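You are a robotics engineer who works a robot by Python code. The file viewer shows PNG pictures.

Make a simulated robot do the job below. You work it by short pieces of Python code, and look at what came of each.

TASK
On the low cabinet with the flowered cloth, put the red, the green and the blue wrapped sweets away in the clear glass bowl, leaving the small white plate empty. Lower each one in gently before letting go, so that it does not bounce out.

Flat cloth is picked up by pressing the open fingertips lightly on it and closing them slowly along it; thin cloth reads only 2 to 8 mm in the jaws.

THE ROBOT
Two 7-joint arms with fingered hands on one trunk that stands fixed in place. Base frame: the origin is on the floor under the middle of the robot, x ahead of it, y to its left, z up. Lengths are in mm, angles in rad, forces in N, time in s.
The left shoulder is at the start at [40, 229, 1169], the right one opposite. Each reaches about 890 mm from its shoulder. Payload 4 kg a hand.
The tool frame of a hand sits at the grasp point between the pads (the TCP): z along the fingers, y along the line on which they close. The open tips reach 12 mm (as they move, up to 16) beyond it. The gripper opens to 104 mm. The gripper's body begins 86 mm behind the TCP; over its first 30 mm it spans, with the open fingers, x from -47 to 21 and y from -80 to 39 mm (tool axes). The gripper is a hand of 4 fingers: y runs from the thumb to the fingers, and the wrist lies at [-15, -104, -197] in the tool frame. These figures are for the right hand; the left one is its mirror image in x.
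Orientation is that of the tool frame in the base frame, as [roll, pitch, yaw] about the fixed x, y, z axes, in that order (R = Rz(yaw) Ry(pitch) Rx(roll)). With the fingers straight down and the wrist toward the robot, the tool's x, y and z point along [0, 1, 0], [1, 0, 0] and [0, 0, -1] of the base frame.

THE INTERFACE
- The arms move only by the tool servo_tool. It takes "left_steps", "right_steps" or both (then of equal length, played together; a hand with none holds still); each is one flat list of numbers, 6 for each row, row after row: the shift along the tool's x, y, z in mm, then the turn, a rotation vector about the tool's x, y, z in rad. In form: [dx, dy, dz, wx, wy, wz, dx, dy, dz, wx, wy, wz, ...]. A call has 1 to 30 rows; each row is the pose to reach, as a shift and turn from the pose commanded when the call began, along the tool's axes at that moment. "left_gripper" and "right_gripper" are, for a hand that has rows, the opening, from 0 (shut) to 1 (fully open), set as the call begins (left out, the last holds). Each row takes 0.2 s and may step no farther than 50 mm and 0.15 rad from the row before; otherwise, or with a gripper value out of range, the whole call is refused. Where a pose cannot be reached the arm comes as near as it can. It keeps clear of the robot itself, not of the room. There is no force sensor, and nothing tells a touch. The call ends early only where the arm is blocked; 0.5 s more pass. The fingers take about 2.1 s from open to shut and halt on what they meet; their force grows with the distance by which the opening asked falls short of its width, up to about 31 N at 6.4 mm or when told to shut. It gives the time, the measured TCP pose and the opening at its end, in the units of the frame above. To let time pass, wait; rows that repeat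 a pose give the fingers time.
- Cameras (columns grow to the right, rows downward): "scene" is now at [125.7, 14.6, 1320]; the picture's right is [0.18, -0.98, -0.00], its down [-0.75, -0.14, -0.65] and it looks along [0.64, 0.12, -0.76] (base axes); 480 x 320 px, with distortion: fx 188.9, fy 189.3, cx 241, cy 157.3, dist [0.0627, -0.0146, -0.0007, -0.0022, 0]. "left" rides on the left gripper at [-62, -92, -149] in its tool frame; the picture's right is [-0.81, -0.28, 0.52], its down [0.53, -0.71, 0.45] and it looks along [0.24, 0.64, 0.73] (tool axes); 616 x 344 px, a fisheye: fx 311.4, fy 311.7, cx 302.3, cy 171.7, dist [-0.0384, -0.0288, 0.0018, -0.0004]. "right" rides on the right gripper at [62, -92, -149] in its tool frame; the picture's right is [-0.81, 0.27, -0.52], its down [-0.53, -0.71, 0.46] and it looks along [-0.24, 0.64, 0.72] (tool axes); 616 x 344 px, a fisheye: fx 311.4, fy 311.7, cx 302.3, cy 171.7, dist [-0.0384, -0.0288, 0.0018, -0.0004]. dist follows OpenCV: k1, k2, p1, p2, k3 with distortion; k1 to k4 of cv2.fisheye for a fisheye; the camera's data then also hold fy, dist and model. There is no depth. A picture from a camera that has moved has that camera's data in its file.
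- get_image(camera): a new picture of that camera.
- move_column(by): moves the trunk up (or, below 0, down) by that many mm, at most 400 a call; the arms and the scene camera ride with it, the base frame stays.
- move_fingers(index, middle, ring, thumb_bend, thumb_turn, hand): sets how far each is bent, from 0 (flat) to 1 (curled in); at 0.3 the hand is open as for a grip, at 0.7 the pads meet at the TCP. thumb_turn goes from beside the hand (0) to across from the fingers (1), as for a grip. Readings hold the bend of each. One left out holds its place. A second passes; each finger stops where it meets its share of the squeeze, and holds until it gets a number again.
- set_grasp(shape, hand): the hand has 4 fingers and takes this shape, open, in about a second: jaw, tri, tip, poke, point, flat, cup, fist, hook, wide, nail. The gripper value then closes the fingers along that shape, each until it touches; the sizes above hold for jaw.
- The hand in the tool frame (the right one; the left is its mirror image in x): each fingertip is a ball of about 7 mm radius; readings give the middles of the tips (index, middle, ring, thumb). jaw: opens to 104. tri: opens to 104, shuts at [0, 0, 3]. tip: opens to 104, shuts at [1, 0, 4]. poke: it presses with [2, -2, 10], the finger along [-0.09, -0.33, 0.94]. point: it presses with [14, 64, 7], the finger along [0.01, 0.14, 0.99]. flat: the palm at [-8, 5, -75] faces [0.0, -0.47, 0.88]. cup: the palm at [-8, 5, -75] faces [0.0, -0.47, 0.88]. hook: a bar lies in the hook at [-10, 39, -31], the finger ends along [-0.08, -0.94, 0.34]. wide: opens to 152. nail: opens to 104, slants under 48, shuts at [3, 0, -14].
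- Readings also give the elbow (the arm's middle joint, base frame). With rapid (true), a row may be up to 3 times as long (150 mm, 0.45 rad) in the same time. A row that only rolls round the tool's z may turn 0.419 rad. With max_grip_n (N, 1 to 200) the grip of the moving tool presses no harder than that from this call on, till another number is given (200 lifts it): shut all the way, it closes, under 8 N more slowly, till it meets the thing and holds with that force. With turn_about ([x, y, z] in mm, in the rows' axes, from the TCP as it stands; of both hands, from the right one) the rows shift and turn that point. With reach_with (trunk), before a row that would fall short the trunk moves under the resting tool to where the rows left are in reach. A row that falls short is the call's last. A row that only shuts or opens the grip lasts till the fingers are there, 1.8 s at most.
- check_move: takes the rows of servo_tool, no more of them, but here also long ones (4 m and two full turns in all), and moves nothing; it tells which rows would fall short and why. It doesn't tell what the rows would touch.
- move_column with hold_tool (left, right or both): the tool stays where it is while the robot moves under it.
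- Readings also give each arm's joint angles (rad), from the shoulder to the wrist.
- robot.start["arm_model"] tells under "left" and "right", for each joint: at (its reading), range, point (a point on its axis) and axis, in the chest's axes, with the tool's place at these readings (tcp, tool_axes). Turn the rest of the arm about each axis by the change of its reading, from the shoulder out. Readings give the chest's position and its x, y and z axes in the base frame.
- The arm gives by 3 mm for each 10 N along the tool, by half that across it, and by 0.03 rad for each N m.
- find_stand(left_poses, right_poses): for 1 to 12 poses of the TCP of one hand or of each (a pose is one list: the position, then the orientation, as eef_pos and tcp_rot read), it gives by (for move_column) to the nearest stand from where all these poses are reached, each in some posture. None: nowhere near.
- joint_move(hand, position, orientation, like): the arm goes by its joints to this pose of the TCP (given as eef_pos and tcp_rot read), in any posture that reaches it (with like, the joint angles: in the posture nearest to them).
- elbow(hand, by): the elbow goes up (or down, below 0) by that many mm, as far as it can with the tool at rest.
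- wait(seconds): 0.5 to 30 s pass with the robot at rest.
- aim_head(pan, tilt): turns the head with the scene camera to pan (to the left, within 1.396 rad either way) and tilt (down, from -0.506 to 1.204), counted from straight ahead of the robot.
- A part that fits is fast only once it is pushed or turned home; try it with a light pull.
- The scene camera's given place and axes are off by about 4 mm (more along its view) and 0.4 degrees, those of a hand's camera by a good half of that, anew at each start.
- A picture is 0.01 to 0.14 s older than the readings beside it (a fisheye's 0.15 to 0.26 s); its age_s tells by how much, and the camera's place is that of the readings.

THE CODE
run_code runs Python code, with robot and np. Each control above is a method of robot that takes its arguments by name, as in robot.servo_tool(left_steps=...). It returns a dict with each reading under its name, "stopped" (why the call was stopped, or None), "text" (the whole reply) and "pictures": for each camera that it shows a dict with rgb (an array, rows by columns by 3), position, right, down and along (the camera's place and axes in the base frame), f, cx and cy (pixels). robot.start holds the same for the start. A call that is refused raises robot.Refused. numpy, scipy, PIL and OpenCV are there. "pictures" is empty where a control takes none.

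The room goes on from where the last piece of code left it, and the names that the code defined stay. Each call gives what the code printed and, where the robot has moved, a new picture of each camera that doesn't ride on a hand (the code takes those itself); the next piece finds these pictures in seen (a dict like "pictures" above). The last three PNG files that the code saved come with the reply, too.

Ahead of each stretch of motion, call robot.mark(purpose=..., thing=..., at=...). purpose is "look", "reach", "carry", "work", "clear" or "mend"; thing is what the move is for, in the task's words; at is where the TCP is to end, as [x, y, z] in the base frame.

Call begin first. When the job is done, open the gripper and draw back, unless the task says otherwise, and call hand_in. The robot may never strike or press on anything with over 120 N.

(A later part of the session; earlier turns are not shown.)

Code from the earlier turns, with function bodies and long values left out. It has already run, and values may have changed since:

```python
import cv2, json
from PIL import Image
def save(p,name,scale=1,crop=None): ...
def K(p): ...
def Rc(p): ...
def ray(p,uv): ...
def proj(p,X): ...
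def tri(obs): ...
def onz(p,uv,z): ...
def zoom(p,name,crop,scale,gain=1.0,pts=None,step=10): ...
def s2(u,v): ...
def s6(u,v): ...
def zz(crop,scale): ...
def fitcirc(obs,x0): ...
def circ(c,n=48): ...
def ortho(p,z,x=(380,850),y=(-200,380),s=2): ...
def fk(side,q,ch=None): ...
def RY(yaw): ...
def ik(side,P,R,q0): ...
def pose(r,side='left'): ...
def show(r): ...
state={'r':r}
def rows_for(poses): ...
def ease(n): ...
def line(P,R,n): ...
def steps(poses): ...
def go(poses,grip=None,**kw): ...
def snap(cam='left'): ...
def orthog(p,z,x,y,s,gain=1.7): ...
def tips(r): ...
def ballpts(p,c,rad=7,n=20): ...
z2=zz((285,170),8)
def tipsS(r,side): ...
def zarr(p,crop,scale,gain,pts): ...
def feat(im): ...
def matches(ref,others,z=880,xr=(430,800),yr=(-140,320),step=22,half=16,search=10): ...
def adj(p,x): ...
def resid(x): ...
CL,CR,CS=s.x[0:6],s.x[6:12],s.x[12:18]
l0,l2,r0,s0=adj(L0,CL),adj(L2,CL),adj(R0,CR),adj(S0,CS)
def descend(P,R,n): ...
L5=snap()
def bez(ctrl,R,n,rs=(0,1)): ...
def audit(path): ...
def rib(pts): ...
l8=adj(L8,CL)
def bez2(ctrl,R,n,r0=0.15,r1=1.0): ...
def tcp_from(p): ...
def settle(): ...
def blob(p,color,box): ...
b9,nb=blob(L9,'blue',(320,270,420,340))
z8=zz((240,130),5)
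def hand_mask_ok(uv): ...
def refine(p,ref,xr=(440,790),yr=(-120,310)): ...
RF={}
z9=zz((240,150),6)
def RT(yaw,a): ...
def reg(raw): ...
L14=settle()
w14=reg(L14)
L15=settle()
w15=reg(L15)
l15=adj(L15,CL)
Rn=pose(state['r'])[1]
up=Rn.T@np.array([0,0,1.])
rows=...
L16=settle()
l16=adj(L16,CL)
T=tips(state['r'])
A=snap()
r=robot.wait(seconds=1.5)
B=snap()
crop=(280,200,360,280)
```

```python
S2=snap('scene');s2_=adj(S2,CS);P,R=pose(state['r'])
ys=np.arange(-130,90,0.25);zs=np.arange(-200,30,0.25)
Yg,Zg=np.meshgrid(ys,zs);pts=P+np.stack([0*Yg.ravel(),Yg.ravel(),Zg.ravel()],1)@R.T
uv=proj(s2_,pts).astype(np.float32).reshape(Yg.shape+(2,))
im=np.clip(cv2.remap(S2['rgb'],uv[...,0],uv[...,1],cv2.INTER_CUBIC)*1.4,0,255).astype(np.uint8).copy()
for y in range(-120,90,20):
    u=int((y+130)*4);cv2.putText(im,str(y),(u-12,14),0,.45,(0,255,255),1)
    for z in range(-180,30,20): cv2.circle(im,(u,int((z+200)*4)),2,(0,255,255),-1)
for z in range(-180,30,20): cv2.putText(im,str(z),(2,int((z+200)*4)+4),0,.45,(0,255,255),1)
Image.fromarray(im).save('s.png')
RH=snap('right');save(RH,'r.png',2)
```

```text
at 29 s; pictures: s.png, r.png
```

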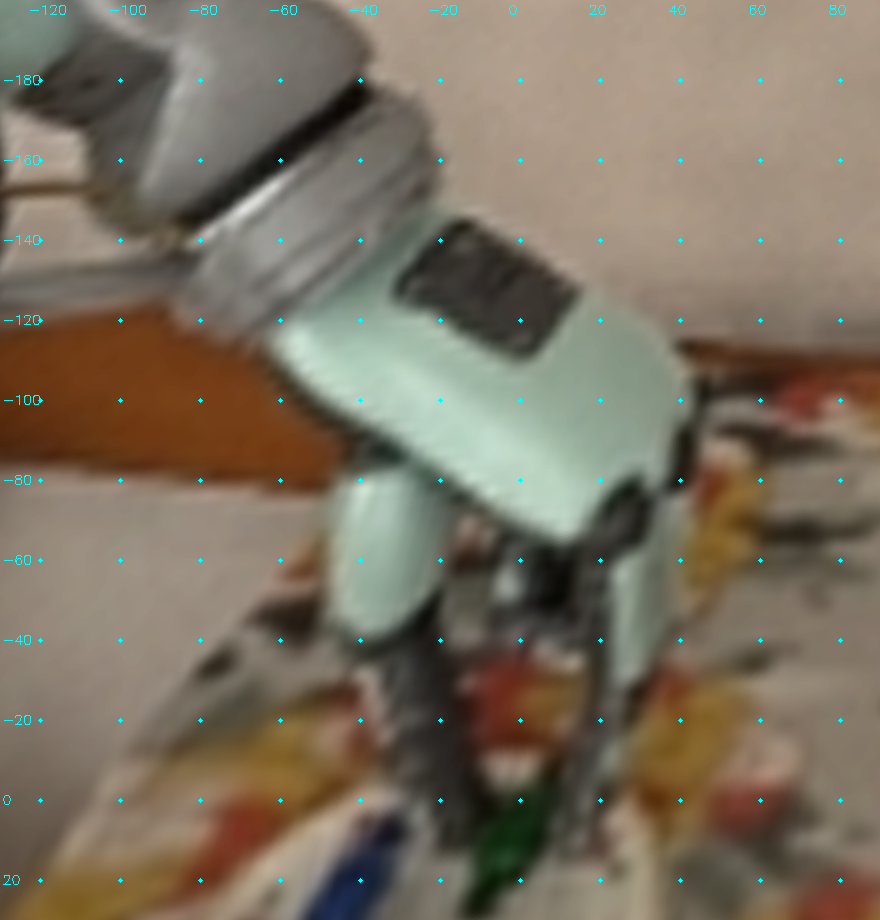

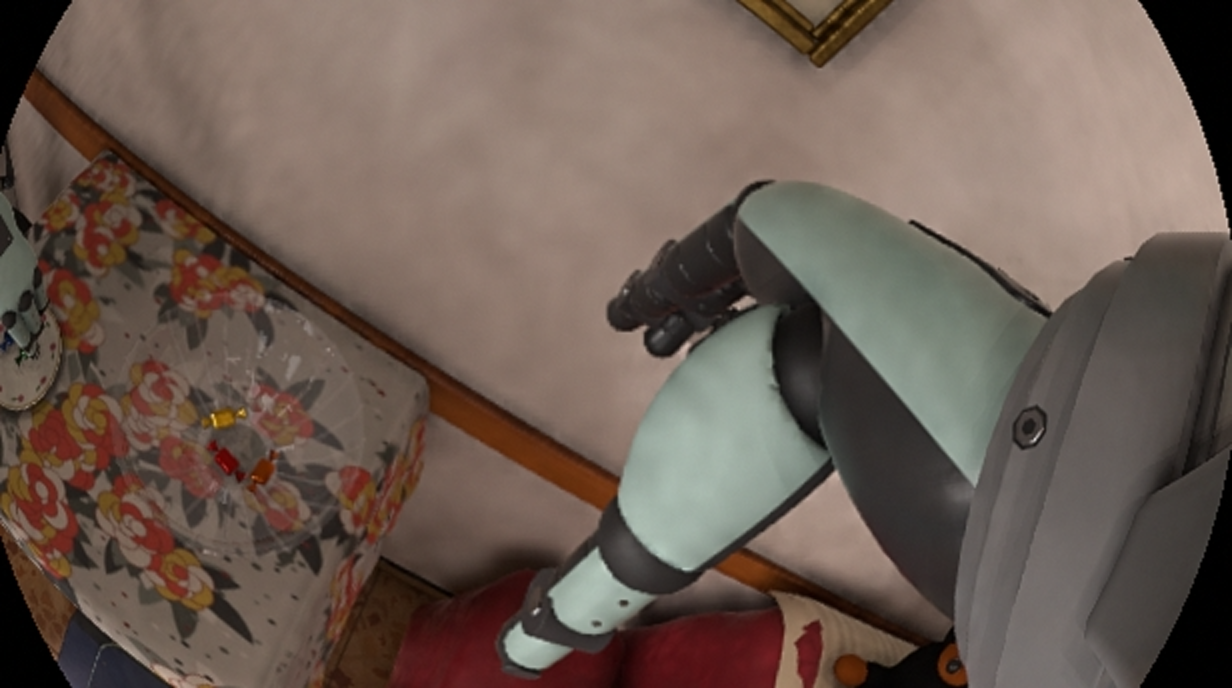

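```python
rh=adj(RH,CR)
print('red',tri([(rh,s2(226,461)),(l8,z8(380,545))]))
Image.fromarray(orthog(rh,903,(575,695),(-100,20),7,1.5)).save('o.png')
state['r']['left_eef_pos']=[578.4,193.6,917.3]
robot.mark(purpose='carry',thing='green wrapped sweet',at=[607,-32,920])
path=bez2([(578.5,193,1090),(612,-33,1110),(610,-33,1050),(607.3,-32.2,935)],RT(1.3,-0.05),22,0.08,0.8);audit(path)
c=robot.check_move(left_steps=rows_for(path))['text'];print(c)
assert c.startswith('every row')
r=go(path)
L17=settle();l17=adj(L17,CL);print(robot.check_move(left_steps=[0,0,0,0,0,0])['text'])
zoom(l17,'l.png',(240,130,440,330),5,1.8)
RH=snap('right');zoom(RH,'r.png',(20,110,220,310),5,1.5)
```

```text
red (array([623.9, -36.9, 902.4]), [[0.0, 0.0], [-0.0, 0.0]])
[578. 194. 920.] r 241 (2.3, 0.0)
[578. 193. 926.] r 240 (6.7, 0.008)
[579. 192. 937.] r 240 (10.8, 0.046)
[579. 190. 951.] r 237 (14.6, 0.061)
[580. 185. 969.] r 232 (17.9, 0.075)
[581. 177. 988.] r 224 (20.9, 0.086)
[ 583.  164. 1007.] r 211 (23.4, 0.094)
[ 585.  147. 1026.] r 194 (25.5, 0.101)
[ 588.  126. 1043.] r 173 (27.1, 0.105)
[ 592.  101. 1056.] r 148 (28.1, 0.106)
[ 596.   74. 1064.] r 121 (28.6, 0.106)
[ 600.   46. 1067.] r 93 (28.6, 0.102)
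[ 603.   19. 1063.] r 67 (28.0, 0.097)
[ 606.   -5. 1050.] r 46 (26.9, 0.089)
[ 608.  -20. 1030.] r 34 (25.4, 0.079)
[ 608.  -28. 1008.] r 29 (23.4, 0.067)
[608. -31. 987.] r 28 (20.9, 0.052)
[608. -32. 969.] r 28 (17.9, 0.023)
[608. -32. 955.] r 28 (14.6, 0.0)
[608. -32. 944.] r 28 (10.8, 0.0)
[607. -32. 937.] r 28 (6.7, 0.0)
[607. -32. 935.] r 29 (2.3, 0.0)
every row is in reach
left fingertips at the last pose, as now bent (base frame): [[618.0, -37.0, 930.0], [605.0, -23.0, 994.0], [606.0, -6.0, 1001.0], [594.0, -29.0, 931.0]]
stopped None t 34.1
  left_eef_pos [606.8, -32.1, 934.2]
  left_tcp_rot [3.094, 0.002, 1.296]
  left_grip_width 6.7
  left_bend [0.65, 1.0, 1.0, 0.67, 1.0]
  left_fingertips [[-0.9, 11.0, 4.9], [8.5, -1.8, -58.8], [25.3, -4.7, -65.5], [-0.2, -13.4, 2.7]]
  left_elbow [372.7, 308.6, 1122.1]
  left_joint angles [1.412, 0.321, -1.475, 1.632, 0.803, -1.274, 1.103]
  chest position [14.9, 0.6, 1170.3]
settled [606.7 -31.5 934.1] [3.093 0.002 1.296]
every row is in reach
left fingertips at the last pose, as now bent (base frame): [[617.0, -37.0, 930.0], [605.0, -23.0, 994.0], [606.0, -6.0, 1001.0], [594.0, -29.0, 931.0]]
at 34 s; pictures: scene, o.png, l.png, r.png
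```

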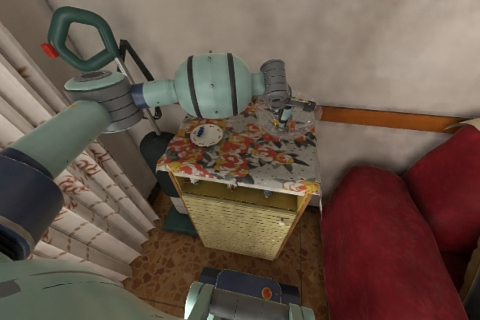

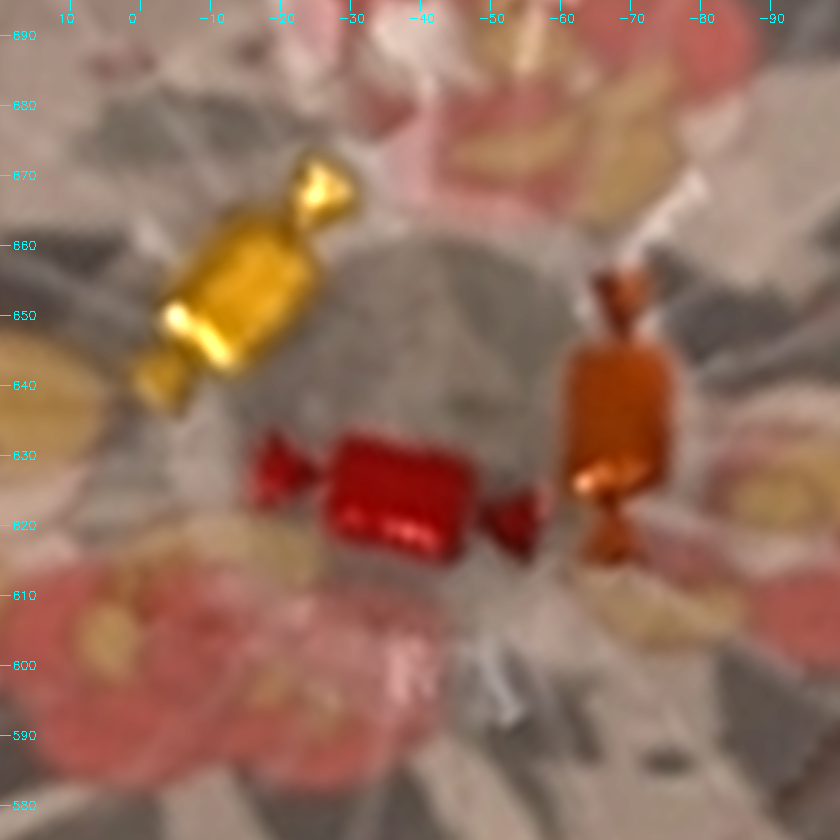

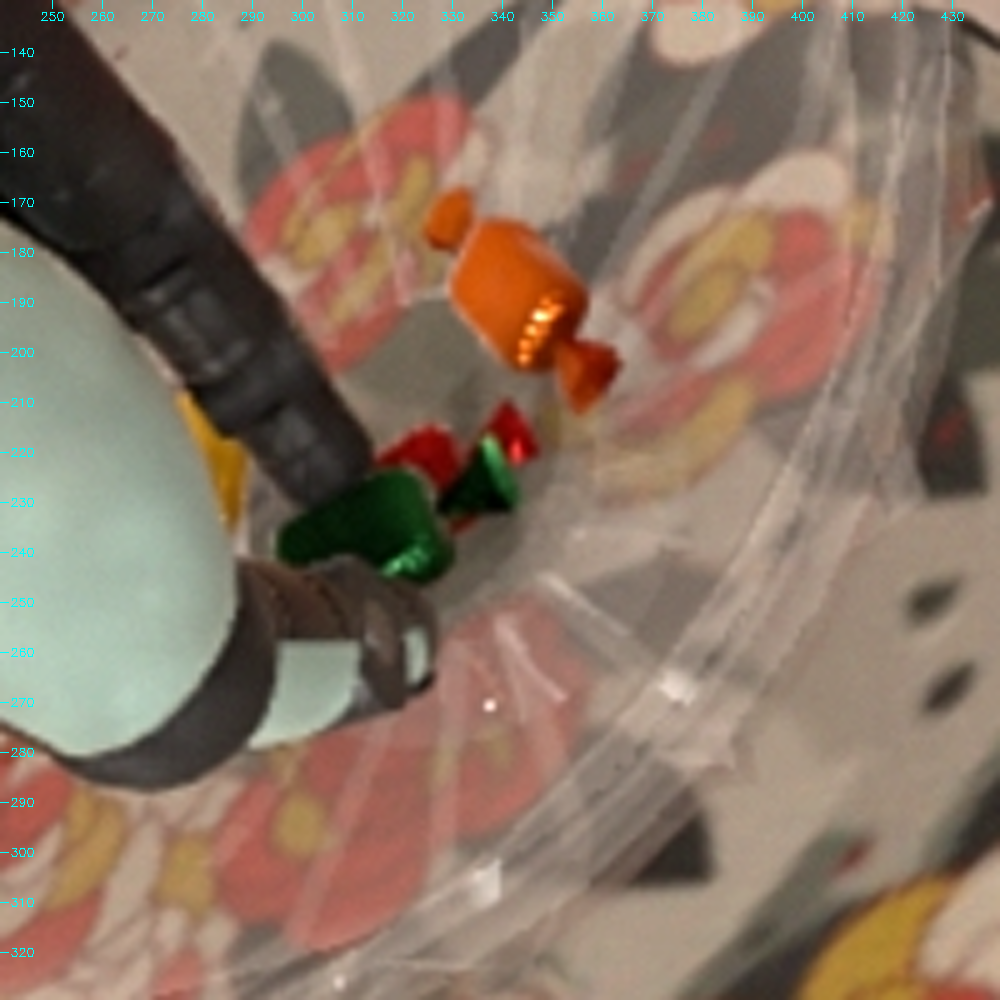

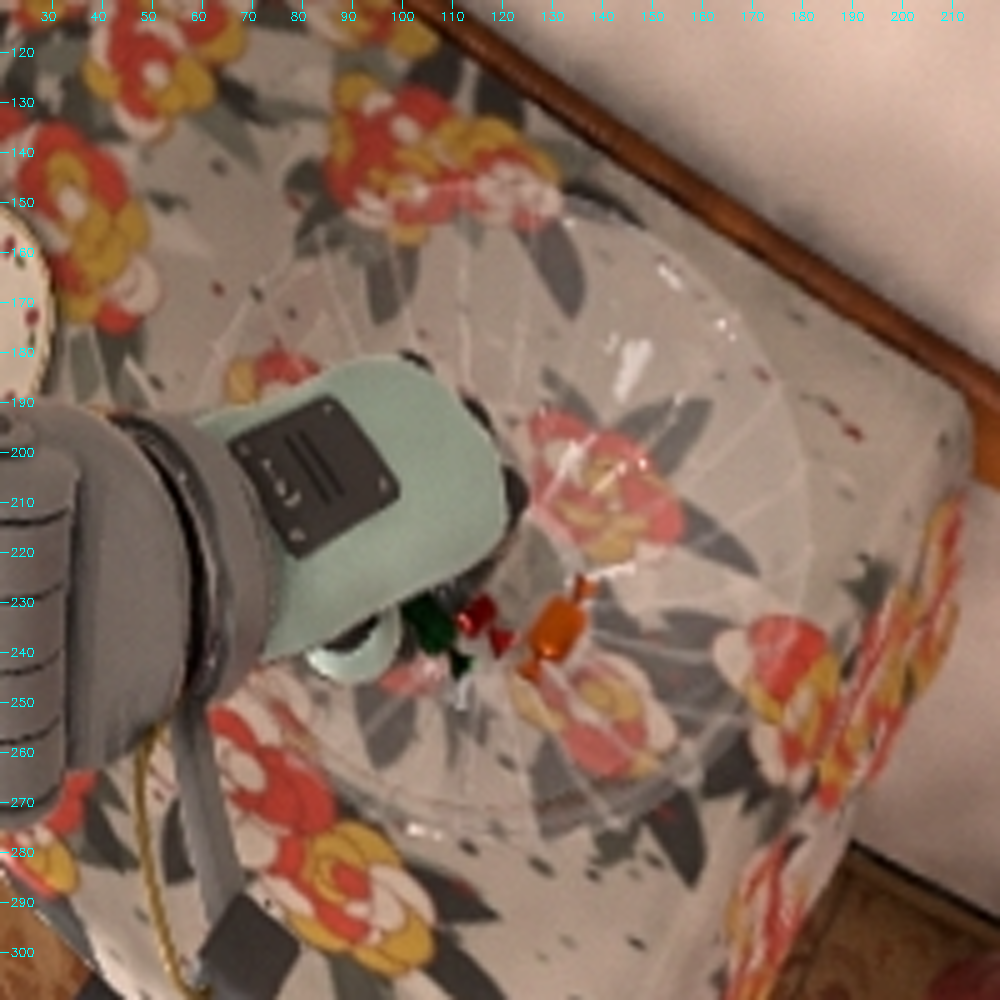

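```python
P,R=pose(state['r'])
r=go(line(P+[0,0,-13.3],R,4))
robot.mark(purpose='clear',thing='green wrapped sweet',at=[607,-32,921])
r=robot.servo_tool(left_steps=[0,0,0,0,0,0],left_gripper=20/104);state['r']=r;show(r)
L18=settle();l18=adj(L18,CL);print(robot.check_move(left_steps=[0,0,0,0,0,0])['text'])
zoom(l18,'l.png',(240,130,440,330),5,1.8)
RH=snap('right');zoom(RH,'r.png',(70,180,170,280),8,1.5)
print('blue',tri([(RF['l2'],z2(297,585)),(RF['l9'],b9),(RF['l10'],z9(577,893)),(RF['l12'],z9(692,917))]))
w16=reg(L16)
print([onz(w16,z9(*q),890.8).round(1) for q in [(641,910),(490,985),(800,840)]])
```

```text
stopped None t 35.3
  left_eef_pos [607.0, -31.9, 920.9]
  left_tcp_rot [3.094, 0.0, 1.296]
  left_grip_width 6.6
  left_bend [0.65, 1.0, 1.0, 0.67, 1.0]
  left_fingertips [[-0.9, 11.0, 4.9], [8.5, -1.8, -58.8], [25.0, -4.1, -66.0], [1.0, -13.7, 2.2]]
  left_elbow [371.6, 308.7, 1113.2]
  left_joint angles [1.391, 0.318, -1.484, 1.623, 0.78, -1.258, 1.108]
  chest position [14.9, 0.6, 1170.3]
stopped None t 36.8
  left_eef_pos [608.5, -32.9, 923.8]
  left_tcp_rot [3.094, 0.0, 1.296]
  left_grip_width 24.3
  left_bend [0.61, 0.95, 0.96, 0.59, 1.0]
  left_fingertips [[-0.7, 17.3, 3.5], [9.0, -2.6, -49.9], [24.6, -6.4, -56.4], [0.0, -19.6, 1.3]]
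  left_elbow [372.1, 308.7, 1117.0]
  left_joint angles [1.393, 0.318, -1.482, 1.623, 0.78, -1.258, 1.107]
  chest position [14.9, 0.6, 1170.3]
settled [609.2 -31.5 922.5] [3.094 0.    1.297]
every row is in reach
left fingertips at the last pose, as now bent (base frame): [[624.0, -37.0, 918.0], [604.0, -23.0, 971.0], [604.0, -6.0, 977.0], [589.0, -28.0, 919.0]]
blue (array([574.5, 233.7, 893.6]), [[0.4, 1.3], [-0.0, 0.0], [-1.5, -0.0], [-0.6, 0.2]])
registered tcp [577.6 193.3 917.3] 105 0.19
[array([575.1, 232.8, 890.8]), array([593. , 233.5, 890.8]), array([557.5, 233.5, 890.8])]
at 37 s; pictures: scene, l.png, r.png
```

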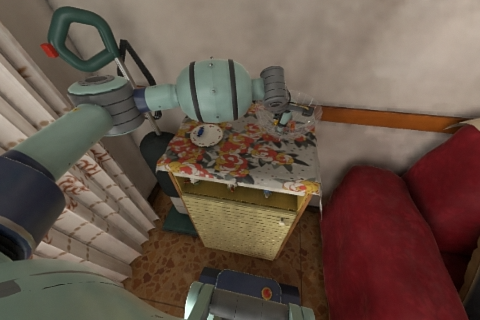

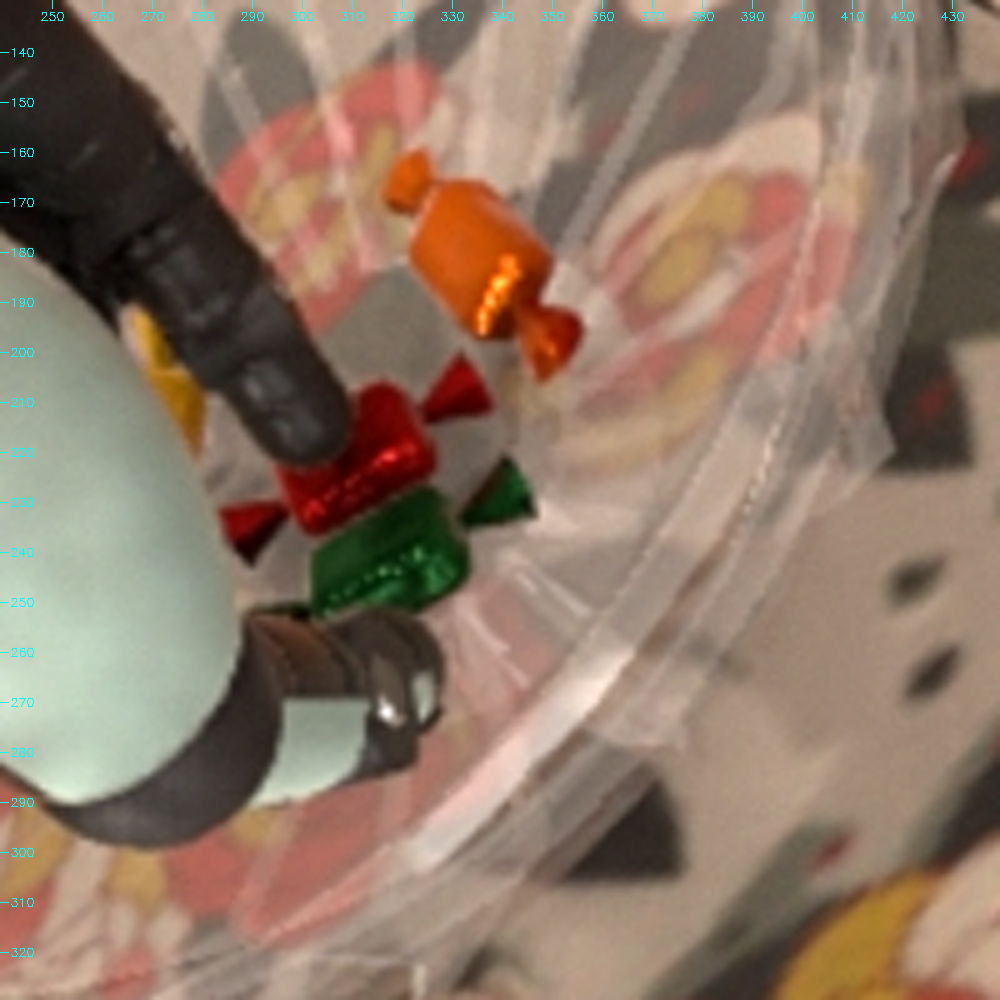

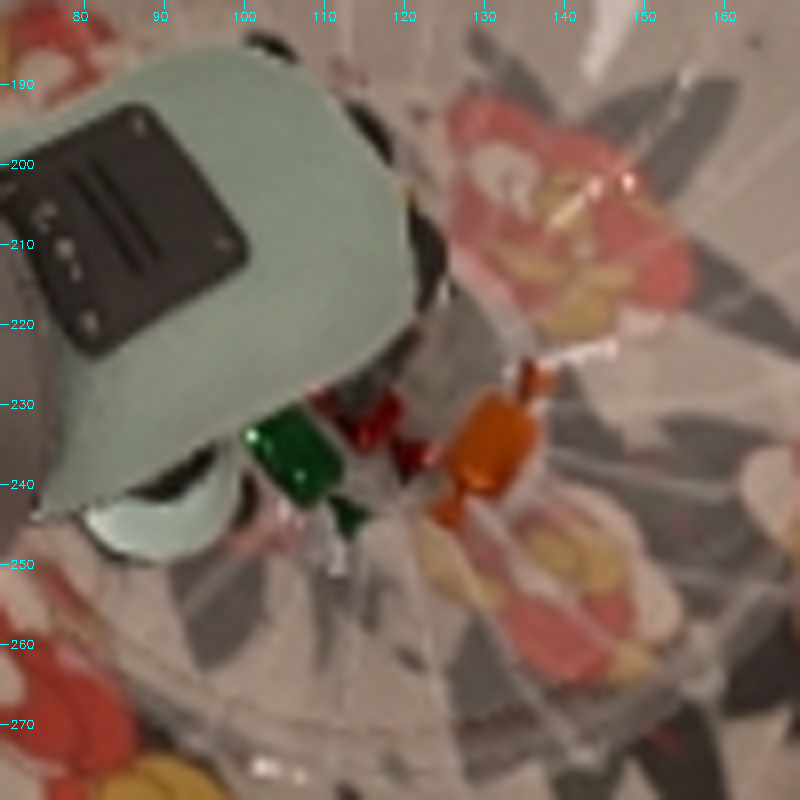

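```python
state['r']['left_eef_pos']=[607.0,-32.0,920.9]
robot.mark(purpose='reach',thing='blue wrapped sweet',at=[575.5,231,899])
path=bez2([(620,-35,1010),(622,-38,1130),(578,228,1130),(575.6,232,1000),(575.6,232,911)],RY(0.0),19,0.17,0.9);audit(path)
c=robot.check_move(left_steps=rows_for(path))['text'];print(c)
assert c.startswith('every row')
r=go(path)
L19=settle();w19=reg(L19);l19=adj(L19,CL);print(robot.check_move(left_steps=[0,0,0,0,0,0])['text'])
T=tips(state['r'])
zoom(l19,'l.png',(240,150,420,330),6,1.8,np.vstack([ballpts(l19,T[0]),ballpts(l19,T[3])]))
Image.fromarray(orthog(w19,891,(505,625),(150,270),7)).save('o.png')
RH=snap('right');rh=adj(RH,CR);Image.fromarray(np.hstack([orthog(p,903,(575,695),(-100,20),6,1.5) for p in (r0,rh)])).save('r.png')
```

```text
[608. -32. 924.] r 28 (3.6, 0.0)
[609. -32. 935.] r 27 (10.3, 0.0)
[611. -32. 951.] r 25 (16.6, 0.0)
[613. -30. 973.] r 24 (22.2, 0.036)
[614. -24. 999.] r 27 (27.0, 0.065)
[ 613.  -10. 1027.] r 37 (31.1, 0.083)
[ 611.   13. 1052.] r 59 (34.3, 0.098)
[ 607.   45. 1069.] r 90 (36.6, 0.109)
[ 601.   82. 1077.] r 127 (38.1, 0.117)
[ 595.  120. 1075.] r 165 (38.6, 0.121)
[ 589.  156. 1063.] r 201 (38.1, 0.121)
[ 584.  186. 1043.] r 232 (36.6, 0.118)
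[ 580.  208. 1017.] r 255 (34.3, 0.112)
[578. 222. 990.] r 268 (31.1, 0.102)
[576. 229. 963.] r 275 (27.0, 0.089)
[576. 231. 941.] r 278 (22.2, 0.072)
[576. 232. 925.] r 279 (16.6, 0.051)
[576. 232. 915.] r 279 (10.3, 0.004)
[576. 232. 911.] r 279 (3.6, 0.0)
every row is in reach
left fingertips at the last pose, as now bent (base frame): [[576.0, 214.0, 908.0], [584.0, 234.0, 962.0], [600.0, 238.0, 968.0], [576.0, 250.0, 910.0]]
stopped None t 41.0
  left_eef_pos [575.7, 230.3, 911.8]
  left_tcp_rot [3.14, 0.0, -0.004]
  left_grip_width 20.0
  left_bend [0.62, 0.93, 0.95, 0.62, 1.0]
  left_fingertips [[-0.7, 17.3, 3.5], [9.0, -4.3, -47.2], [25.6, -7.4, -54.7], [-0.1, -17.5, 3.3]]
  left_elbow [282.3, 461.8, 1095.4]
  left_joint angles [1.227, 0.817, -1.166, 1.377, 1.881, -1.353, -1.115]
  chest position [15.8, -0.5, 1168.2]
settled [574.1 230.8 911. ] [ 3.14   0.002 -0.005]
registered tcp [574.9 230.8 913. ] 114 0.18
every row is in reach
left fingertips at the last pose, as now bent (base frame): [[576.0, 214.0, 908.0], [584.0, 235.0, 959.0], [600.0, 238.0, 967.0], [576.0, 249.0, 909.0]]
at 41 s; pictures: scene, l.png, o.png, r.png
```

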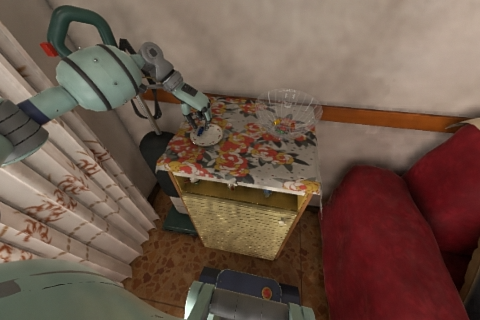

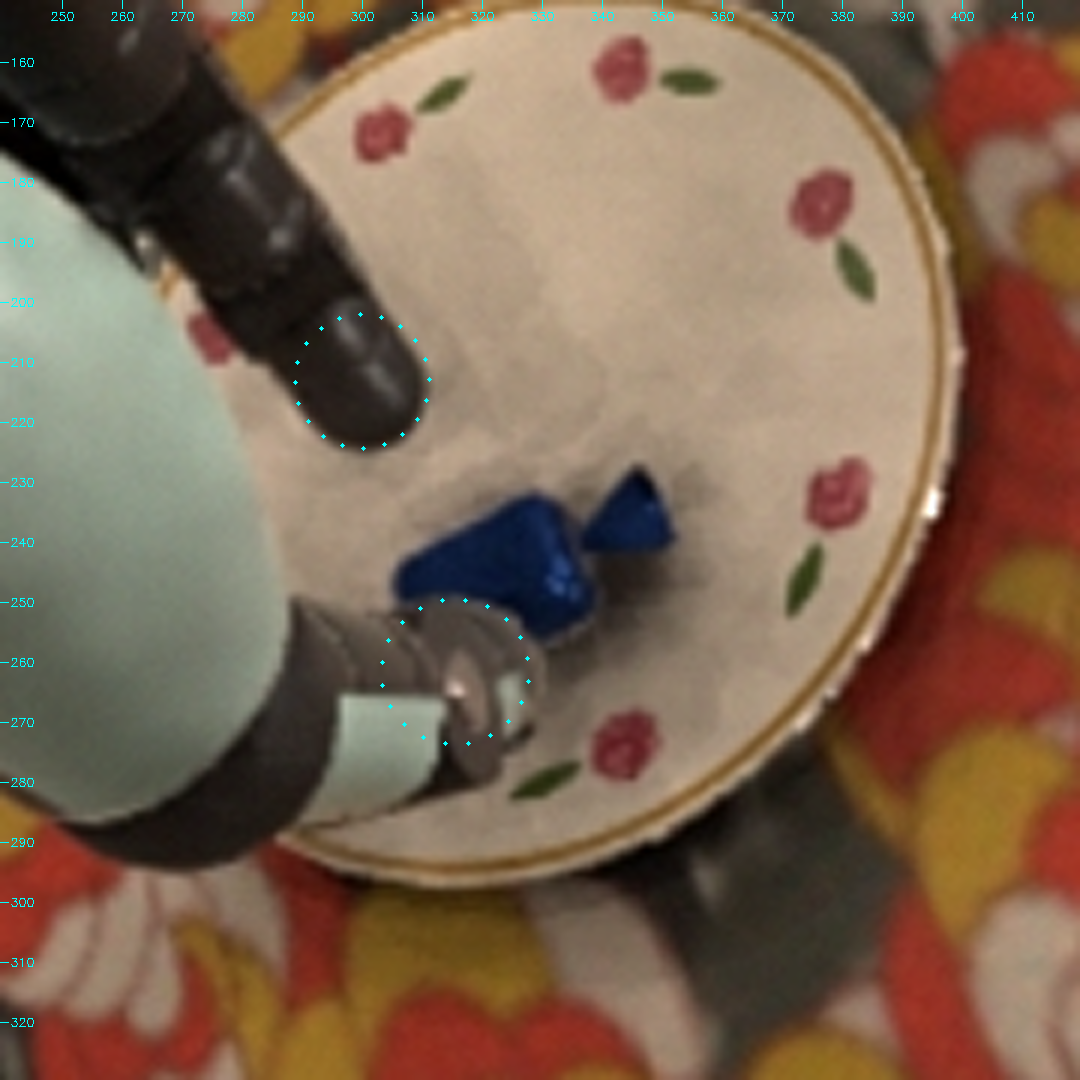

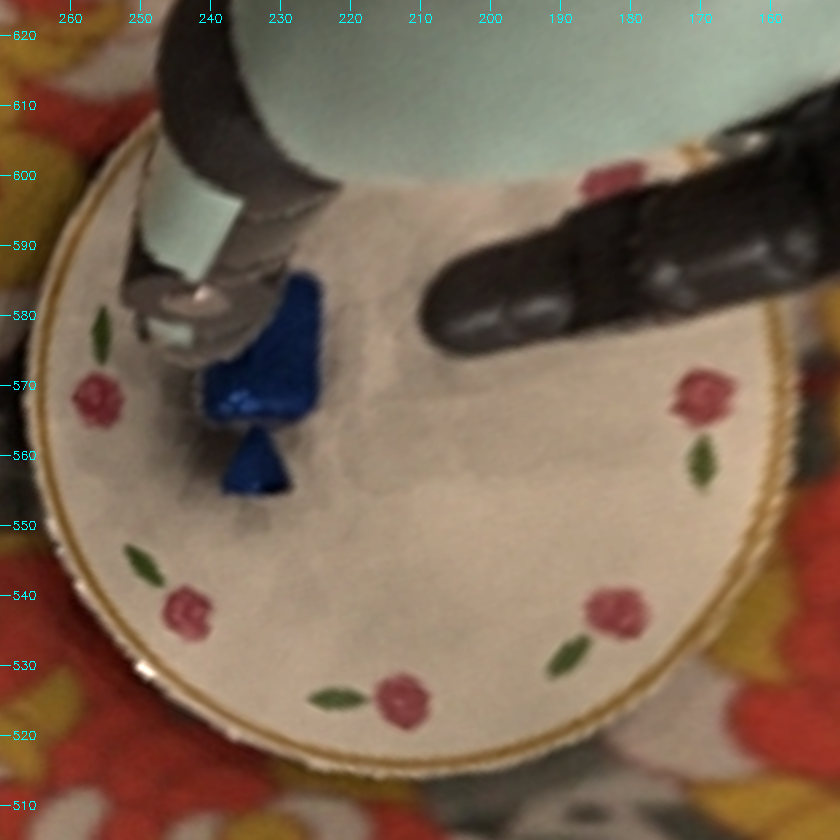

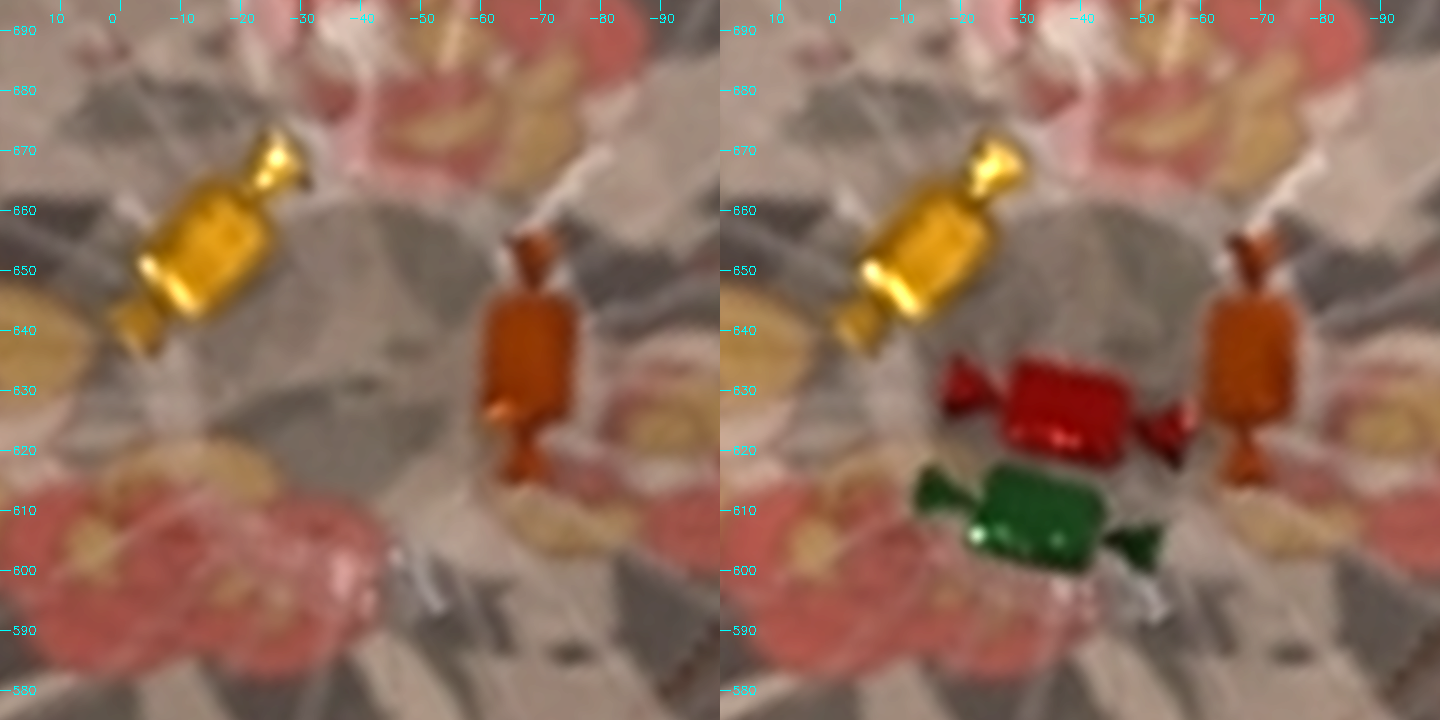

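```python
r=robot.servo_tool(left_steps=[0,-1,4,0,0,0, 0,-1.2,9,0,0,0, 0,0.3,12,0,0,0, 0,1.8,14.3,0,0,0]);state['r']=r;show(r)
L20=settle();w20=reg(L20)
r=robot.servo_tool(left_steps=[0,0,0,0,0,0],left_gripper=0,max_grip_n=6);state['r']=r;show(r)
L21=settle();w21=reg(L21);l21=adj(L21,CL);T=tips(state['r'])
Image.fromarray(np.hstack([zarr(p,crop,6,2.2,None) for p in (L5,L20,L21)])).save('l.png')
Image.fromarray(np.hstack([orthog(p,888,(505,625),(150,270),6) for p in (w20,w21)])).save('o.png')
```

```text
stopped None t 42.1
  left_eef_pos [575.0, 229.1, 899.2]
  left_tcp_rot [3.14, -0.002, -0.004]
  left_grip_width 20.0
  left_bend [0.62, 0.93, 0.95, 0.62, 1.0]
  left_fingertips [[-0.7, 17.3, 3.5], [9.0, -4.3, -47.2], [25.6, -7.4, -54.7], [-0.1, -17.5, 3.3]]
  left_elbow [283.9, 460.1, 1088.4]
  left_joint angles [1.206, 0.81, -1.166, 1.37, 1.869, -1.335, -1.127]
  chest position [15.4, -0.7, 1168.2]
settled [574.2 228.9 899. ] [ 3.14   0.    -0.003]
registered tcp [575.  229.5 900.6] 114 0.2
stopped None t 42.9
  left_eef_pos [575.0, 229.2, 898.9]
  left_tcp_rot [3.14, -0.002, -0.004]
  left_grip_width 8.3
  left_bend [0.63, 0.93, 0.95, 0.66, 1.0]
  left_fingertips [[-0.7, 12.9, 5.9], [9.0, -4.3, -47.2], [25.6, -7.4, -54.7], [-0.2, -13.6, 2.9]]
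  left_elbow [283.9, 460.1, 1088.4]
  left_joint angles [1.206, 0.81, -1.166, 1.37, 1.871, -1.335, -1.127]
  chest position [15.5, -0.6, 1168.2]
settled [574.2 228.9 898.7] [ 3.14   0.    -0.003]
registered tcp [574.8 229.5 899.1] 114 0.2
at 43 s; pictures: scene, t.png, l.png, o.png
```

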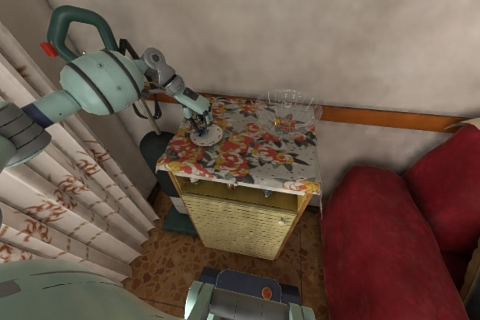

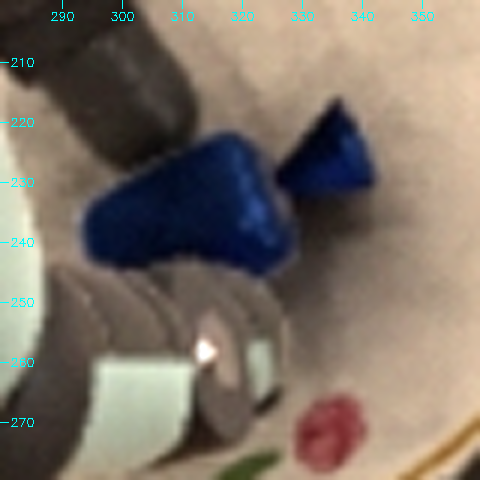

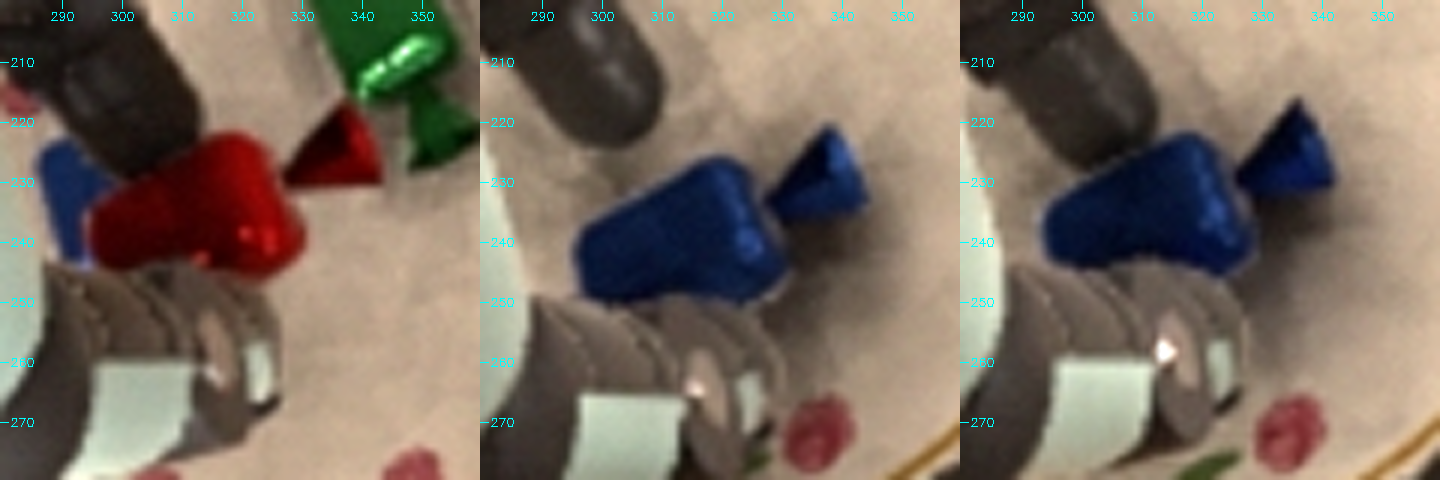

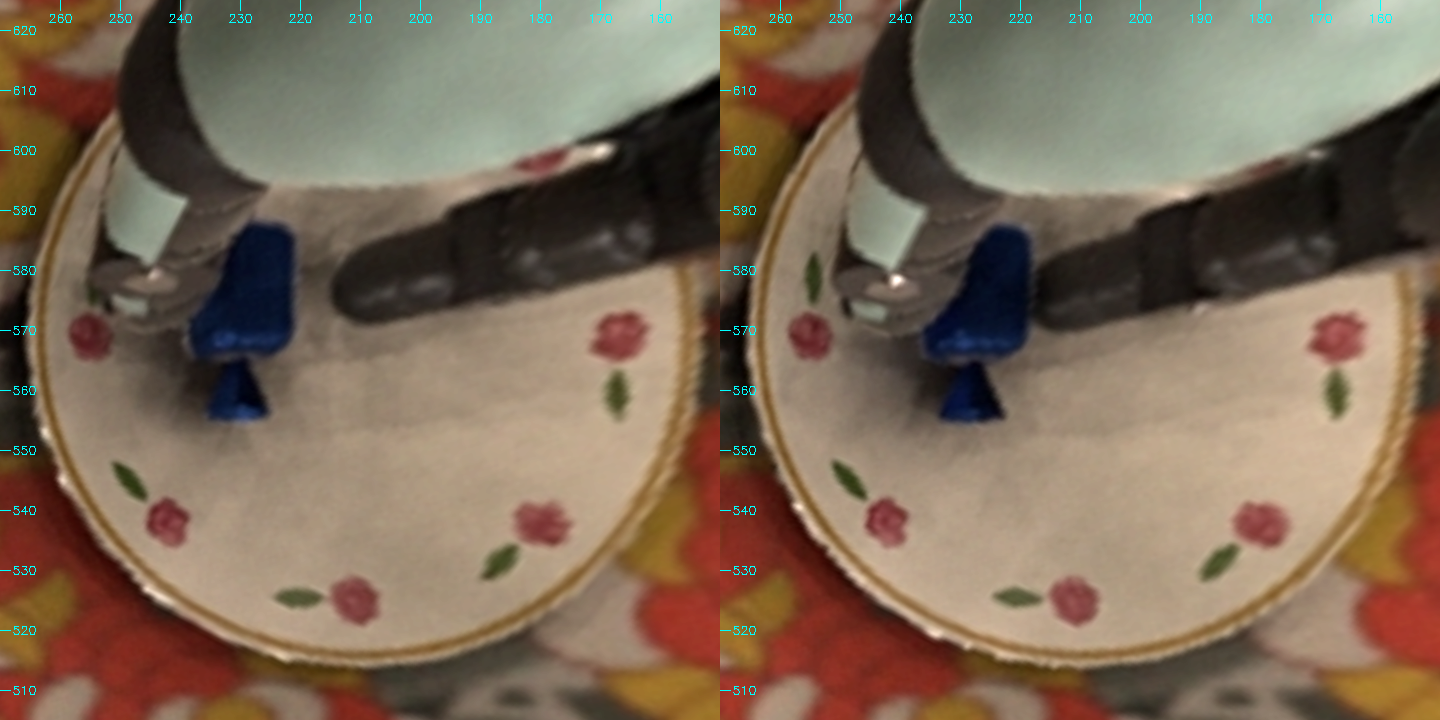

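```python
robot.mark(purpose='carry',thing='blue wrapped sweet',at=[617.5,-35.5,925])
r=robot.servo_tool(left_steps=[0,0,-2,0,0,0, 0,0,-7,0,0,0, 0,0,-14,0,0,0, 0,0,-22,0,0,0]);state['r']=r;show(r)
L22=settle();print(robot.check_move(left_steps=[0,0,0,0,0,0])['text'])
Image.fromarray(np.hstack([zarr(p,crop,6,2.2,None) for p in (L5,L21,L22)])).save('l.png')
```

```text
stopped None t 44.2
  left_eef_pos [576.4, 229.1, 919.9]
  left_tcp_rot [3.14, 0.0, -0.004]
  left_grip_width 10.1
  left_bend [0.65, 1.0, 1.0, 0.66, 1.0]
  left_fingertips [[-1.4, 12.9, 3.6], [7.9, -3.0, -58.0], [25.8, -4.7, -64.5], [-0.2, -13.6, 2.9]]
  left_elbow [286.6, 459.3, 1095.7]
  left_joint angles [1.234, 0.813, -1.152, 1.382, 1.876, -1.367, -1.1]
  chest position [15.8, -0.5, 1168.2]
settled [574.3 230.7 919.3] [ 3.141  0.002 -0.003]
every row is in reach
left fingertips at the last pose, as now bent (base frame): [[575.0, 218.0, 915.0], [583.0, 233.0, 977.0], [600.0, 235.0, 984.0], [576.0, 244.0, 916.0]]
at 44 s; pictures: scene, t.png, l.png
```

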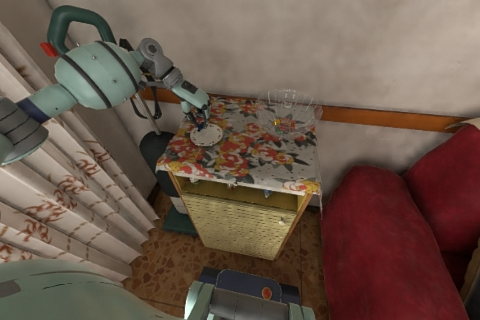

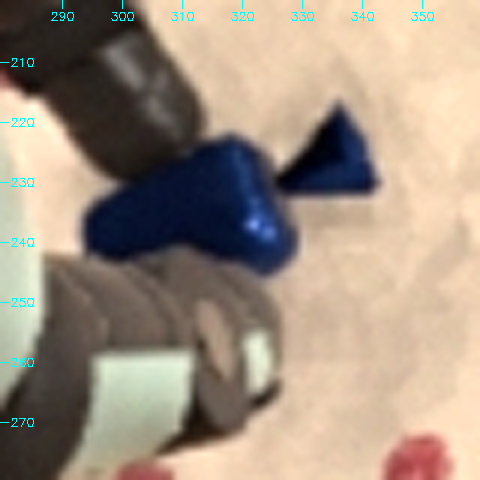

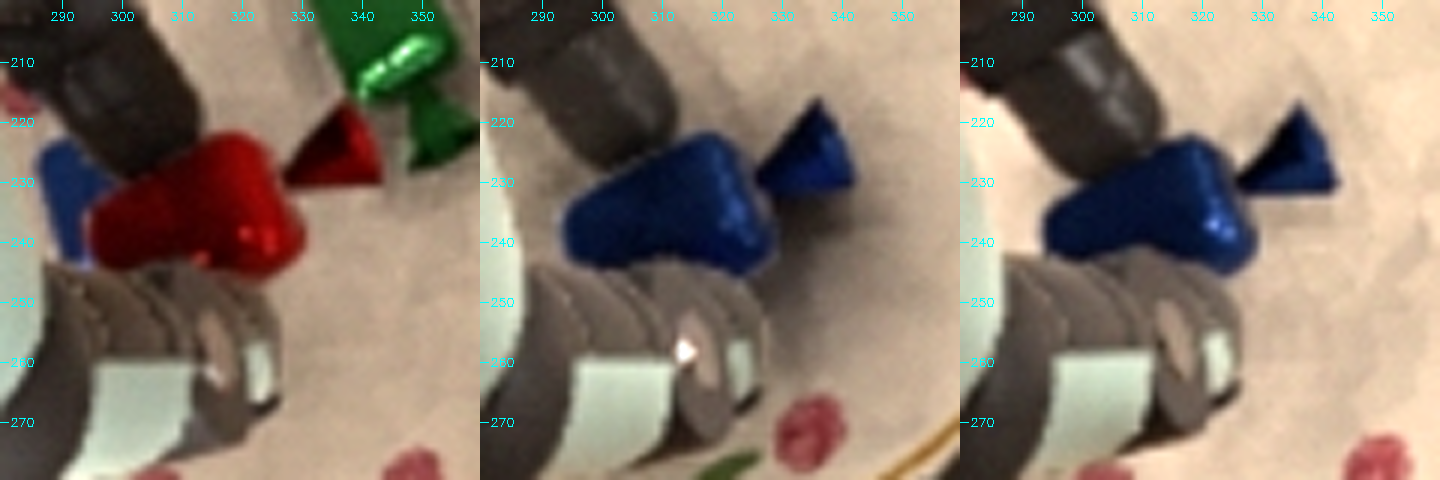

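```python
gR=proj(rh,[608.7,-33,903])[0];rR=proj(rh,[626.3,-37.5,903])[0]
gg=tri([(rh,gR),(l18,z8(390,557))]);rr=tri([(rh,rR),(l18,z8(355,458))]);print(gg,rr)
state['r']['left_eef_pos']=[575.7,230.3,919.3]
tgt=np.r_[(gg[0][:2]+rr[0][:2])/2+[0.3,0],max(gg[0][2]+21,927)];print(tgt)
assert np.hypot(tgt[0]-617.5,tgt[1]+35.5)<4 and tgt[2]<933
path=bez2([(575.7,229,1095),(620,-36,1115),(618,-36,1050),tgt],RY(1.35),24,0.08,0.8);audit(path)
c=robot.check_move(left_steps=rows_for(path))['text'];print(c)
assert c.startswith('every row')
r=go(path)
L23=settle();l23=adj(L23,CL);print(robot.check_move(left_steps=[0,0,0,0,0,0])['text'])
zoom(l23,'l.png',(240,130,440,330),5,1.8)
RH=snap('right');zoom(RH,'r.png',(70,180,170,280),8,1.5)
```

```text
(array([607.1, -34.1, 910.9]), [[-0.2, -0.2], [0.6, -0.4]]) (array([625.5, -37.5, 906.6]), [[-0.3, -0.2], [0.8, -0.6]])
[616.6 -35.8 931.9]
[576. 230. 921.] r 277 (2.1, 0.0)
[576. 230. 928.] r 277 (6.2, 0.003)
[576. 229. 938.] r 276 (10.0, 0.04)
[576. 227. 951.] r 273 (13.5, 0.055)
[577. 222. 967.] r 269 (16.8, 0.067)
[578. 214. 985.] r 260 (19.7, 0.078)
[ 580.  202. 1003.] r 248 (22.2, 0.086)
[ 583.  185. 1021.] r 232 (24.3, 0.093)
[ 586.  165. 1037.] r 211 (26.1, 0.098)
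[ 590.  142. 1051.] r 188 (27.4, 0.101)
[ 594.  116. 1062.] r 161 (28.3, 0.102)
[ 599.   88. 1068.] r 134 (28.8, 0.101)
[ 603.   60. 1071.] r 105 (28.7, 0.098)
[ 608.   32. 1068.] r 78 (28.3, 0.094)
[ 612.    7. 1058.] r 53 (27.3, 0.087)
[ 615.  -13. 1042.] r 34 (26.0, 0.079)
[ 616.  -26. 1021.] r 24 (24.3, 0.068)
[ 617.  -32. 1000.] r 20 (22.2, 0.056)
[617. -35. 980.] r 19 (19.7, 0.042)
[617. -35. 964.] r 18 (16.8, 0.007)
[617. -36. 950.] r 18 (13.5, 0.0)
[617. -36. 940.] r 19 (10.0, 0.0)
[617. -36. 934.] r 19 (6.2, 0.0)
[617. -36. 932.] r 19 (2.1, 0.0)
every row is in reach
left fingertips at the last pose, as now bent (base frame): [[629.0, -40.0, 928.0], [616.0, -28.0, 990.0], [617.0, -11.0, 997.0], [604.0, -33.0, 929.0]]
stopped None t 49.5
  left_eef_pos [618.3, -37.0, 932.1]
  left_tcp_rot [3.137, 0.001, 1.349]
  left_grip_width 10.1
  left_bend [0.65, 1.0, 1.0, 0.66, 1.0]
  left_fingertips [[-1.4, 12.9, 3.6], [7.8, -1.4, -58.6], [24.7, -3.9, -66.4], [-0.2, -13.6, 2.9]]
  left_elbow [377.6, 292.5, 1131.2]
  left_joint angles [1.461, 0.272, -1.513, 1.538, 0.874, -1.276, 1.122]
  chest position [16.3, -0.2, 1166.7]
settled [617.5 -37.5 932.2] [3.136 0.    1.349]
every row is in reach
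left fingertips at the last pose, as now bent (base frame): [[629.0, -40.0, 928.0], [617.0, -28.0, 991.0], [618.0, -11.0, 998.0], [604.0, -33.0, 929.0]]
at 50 s; pictures: scene, l.png, r.png
```

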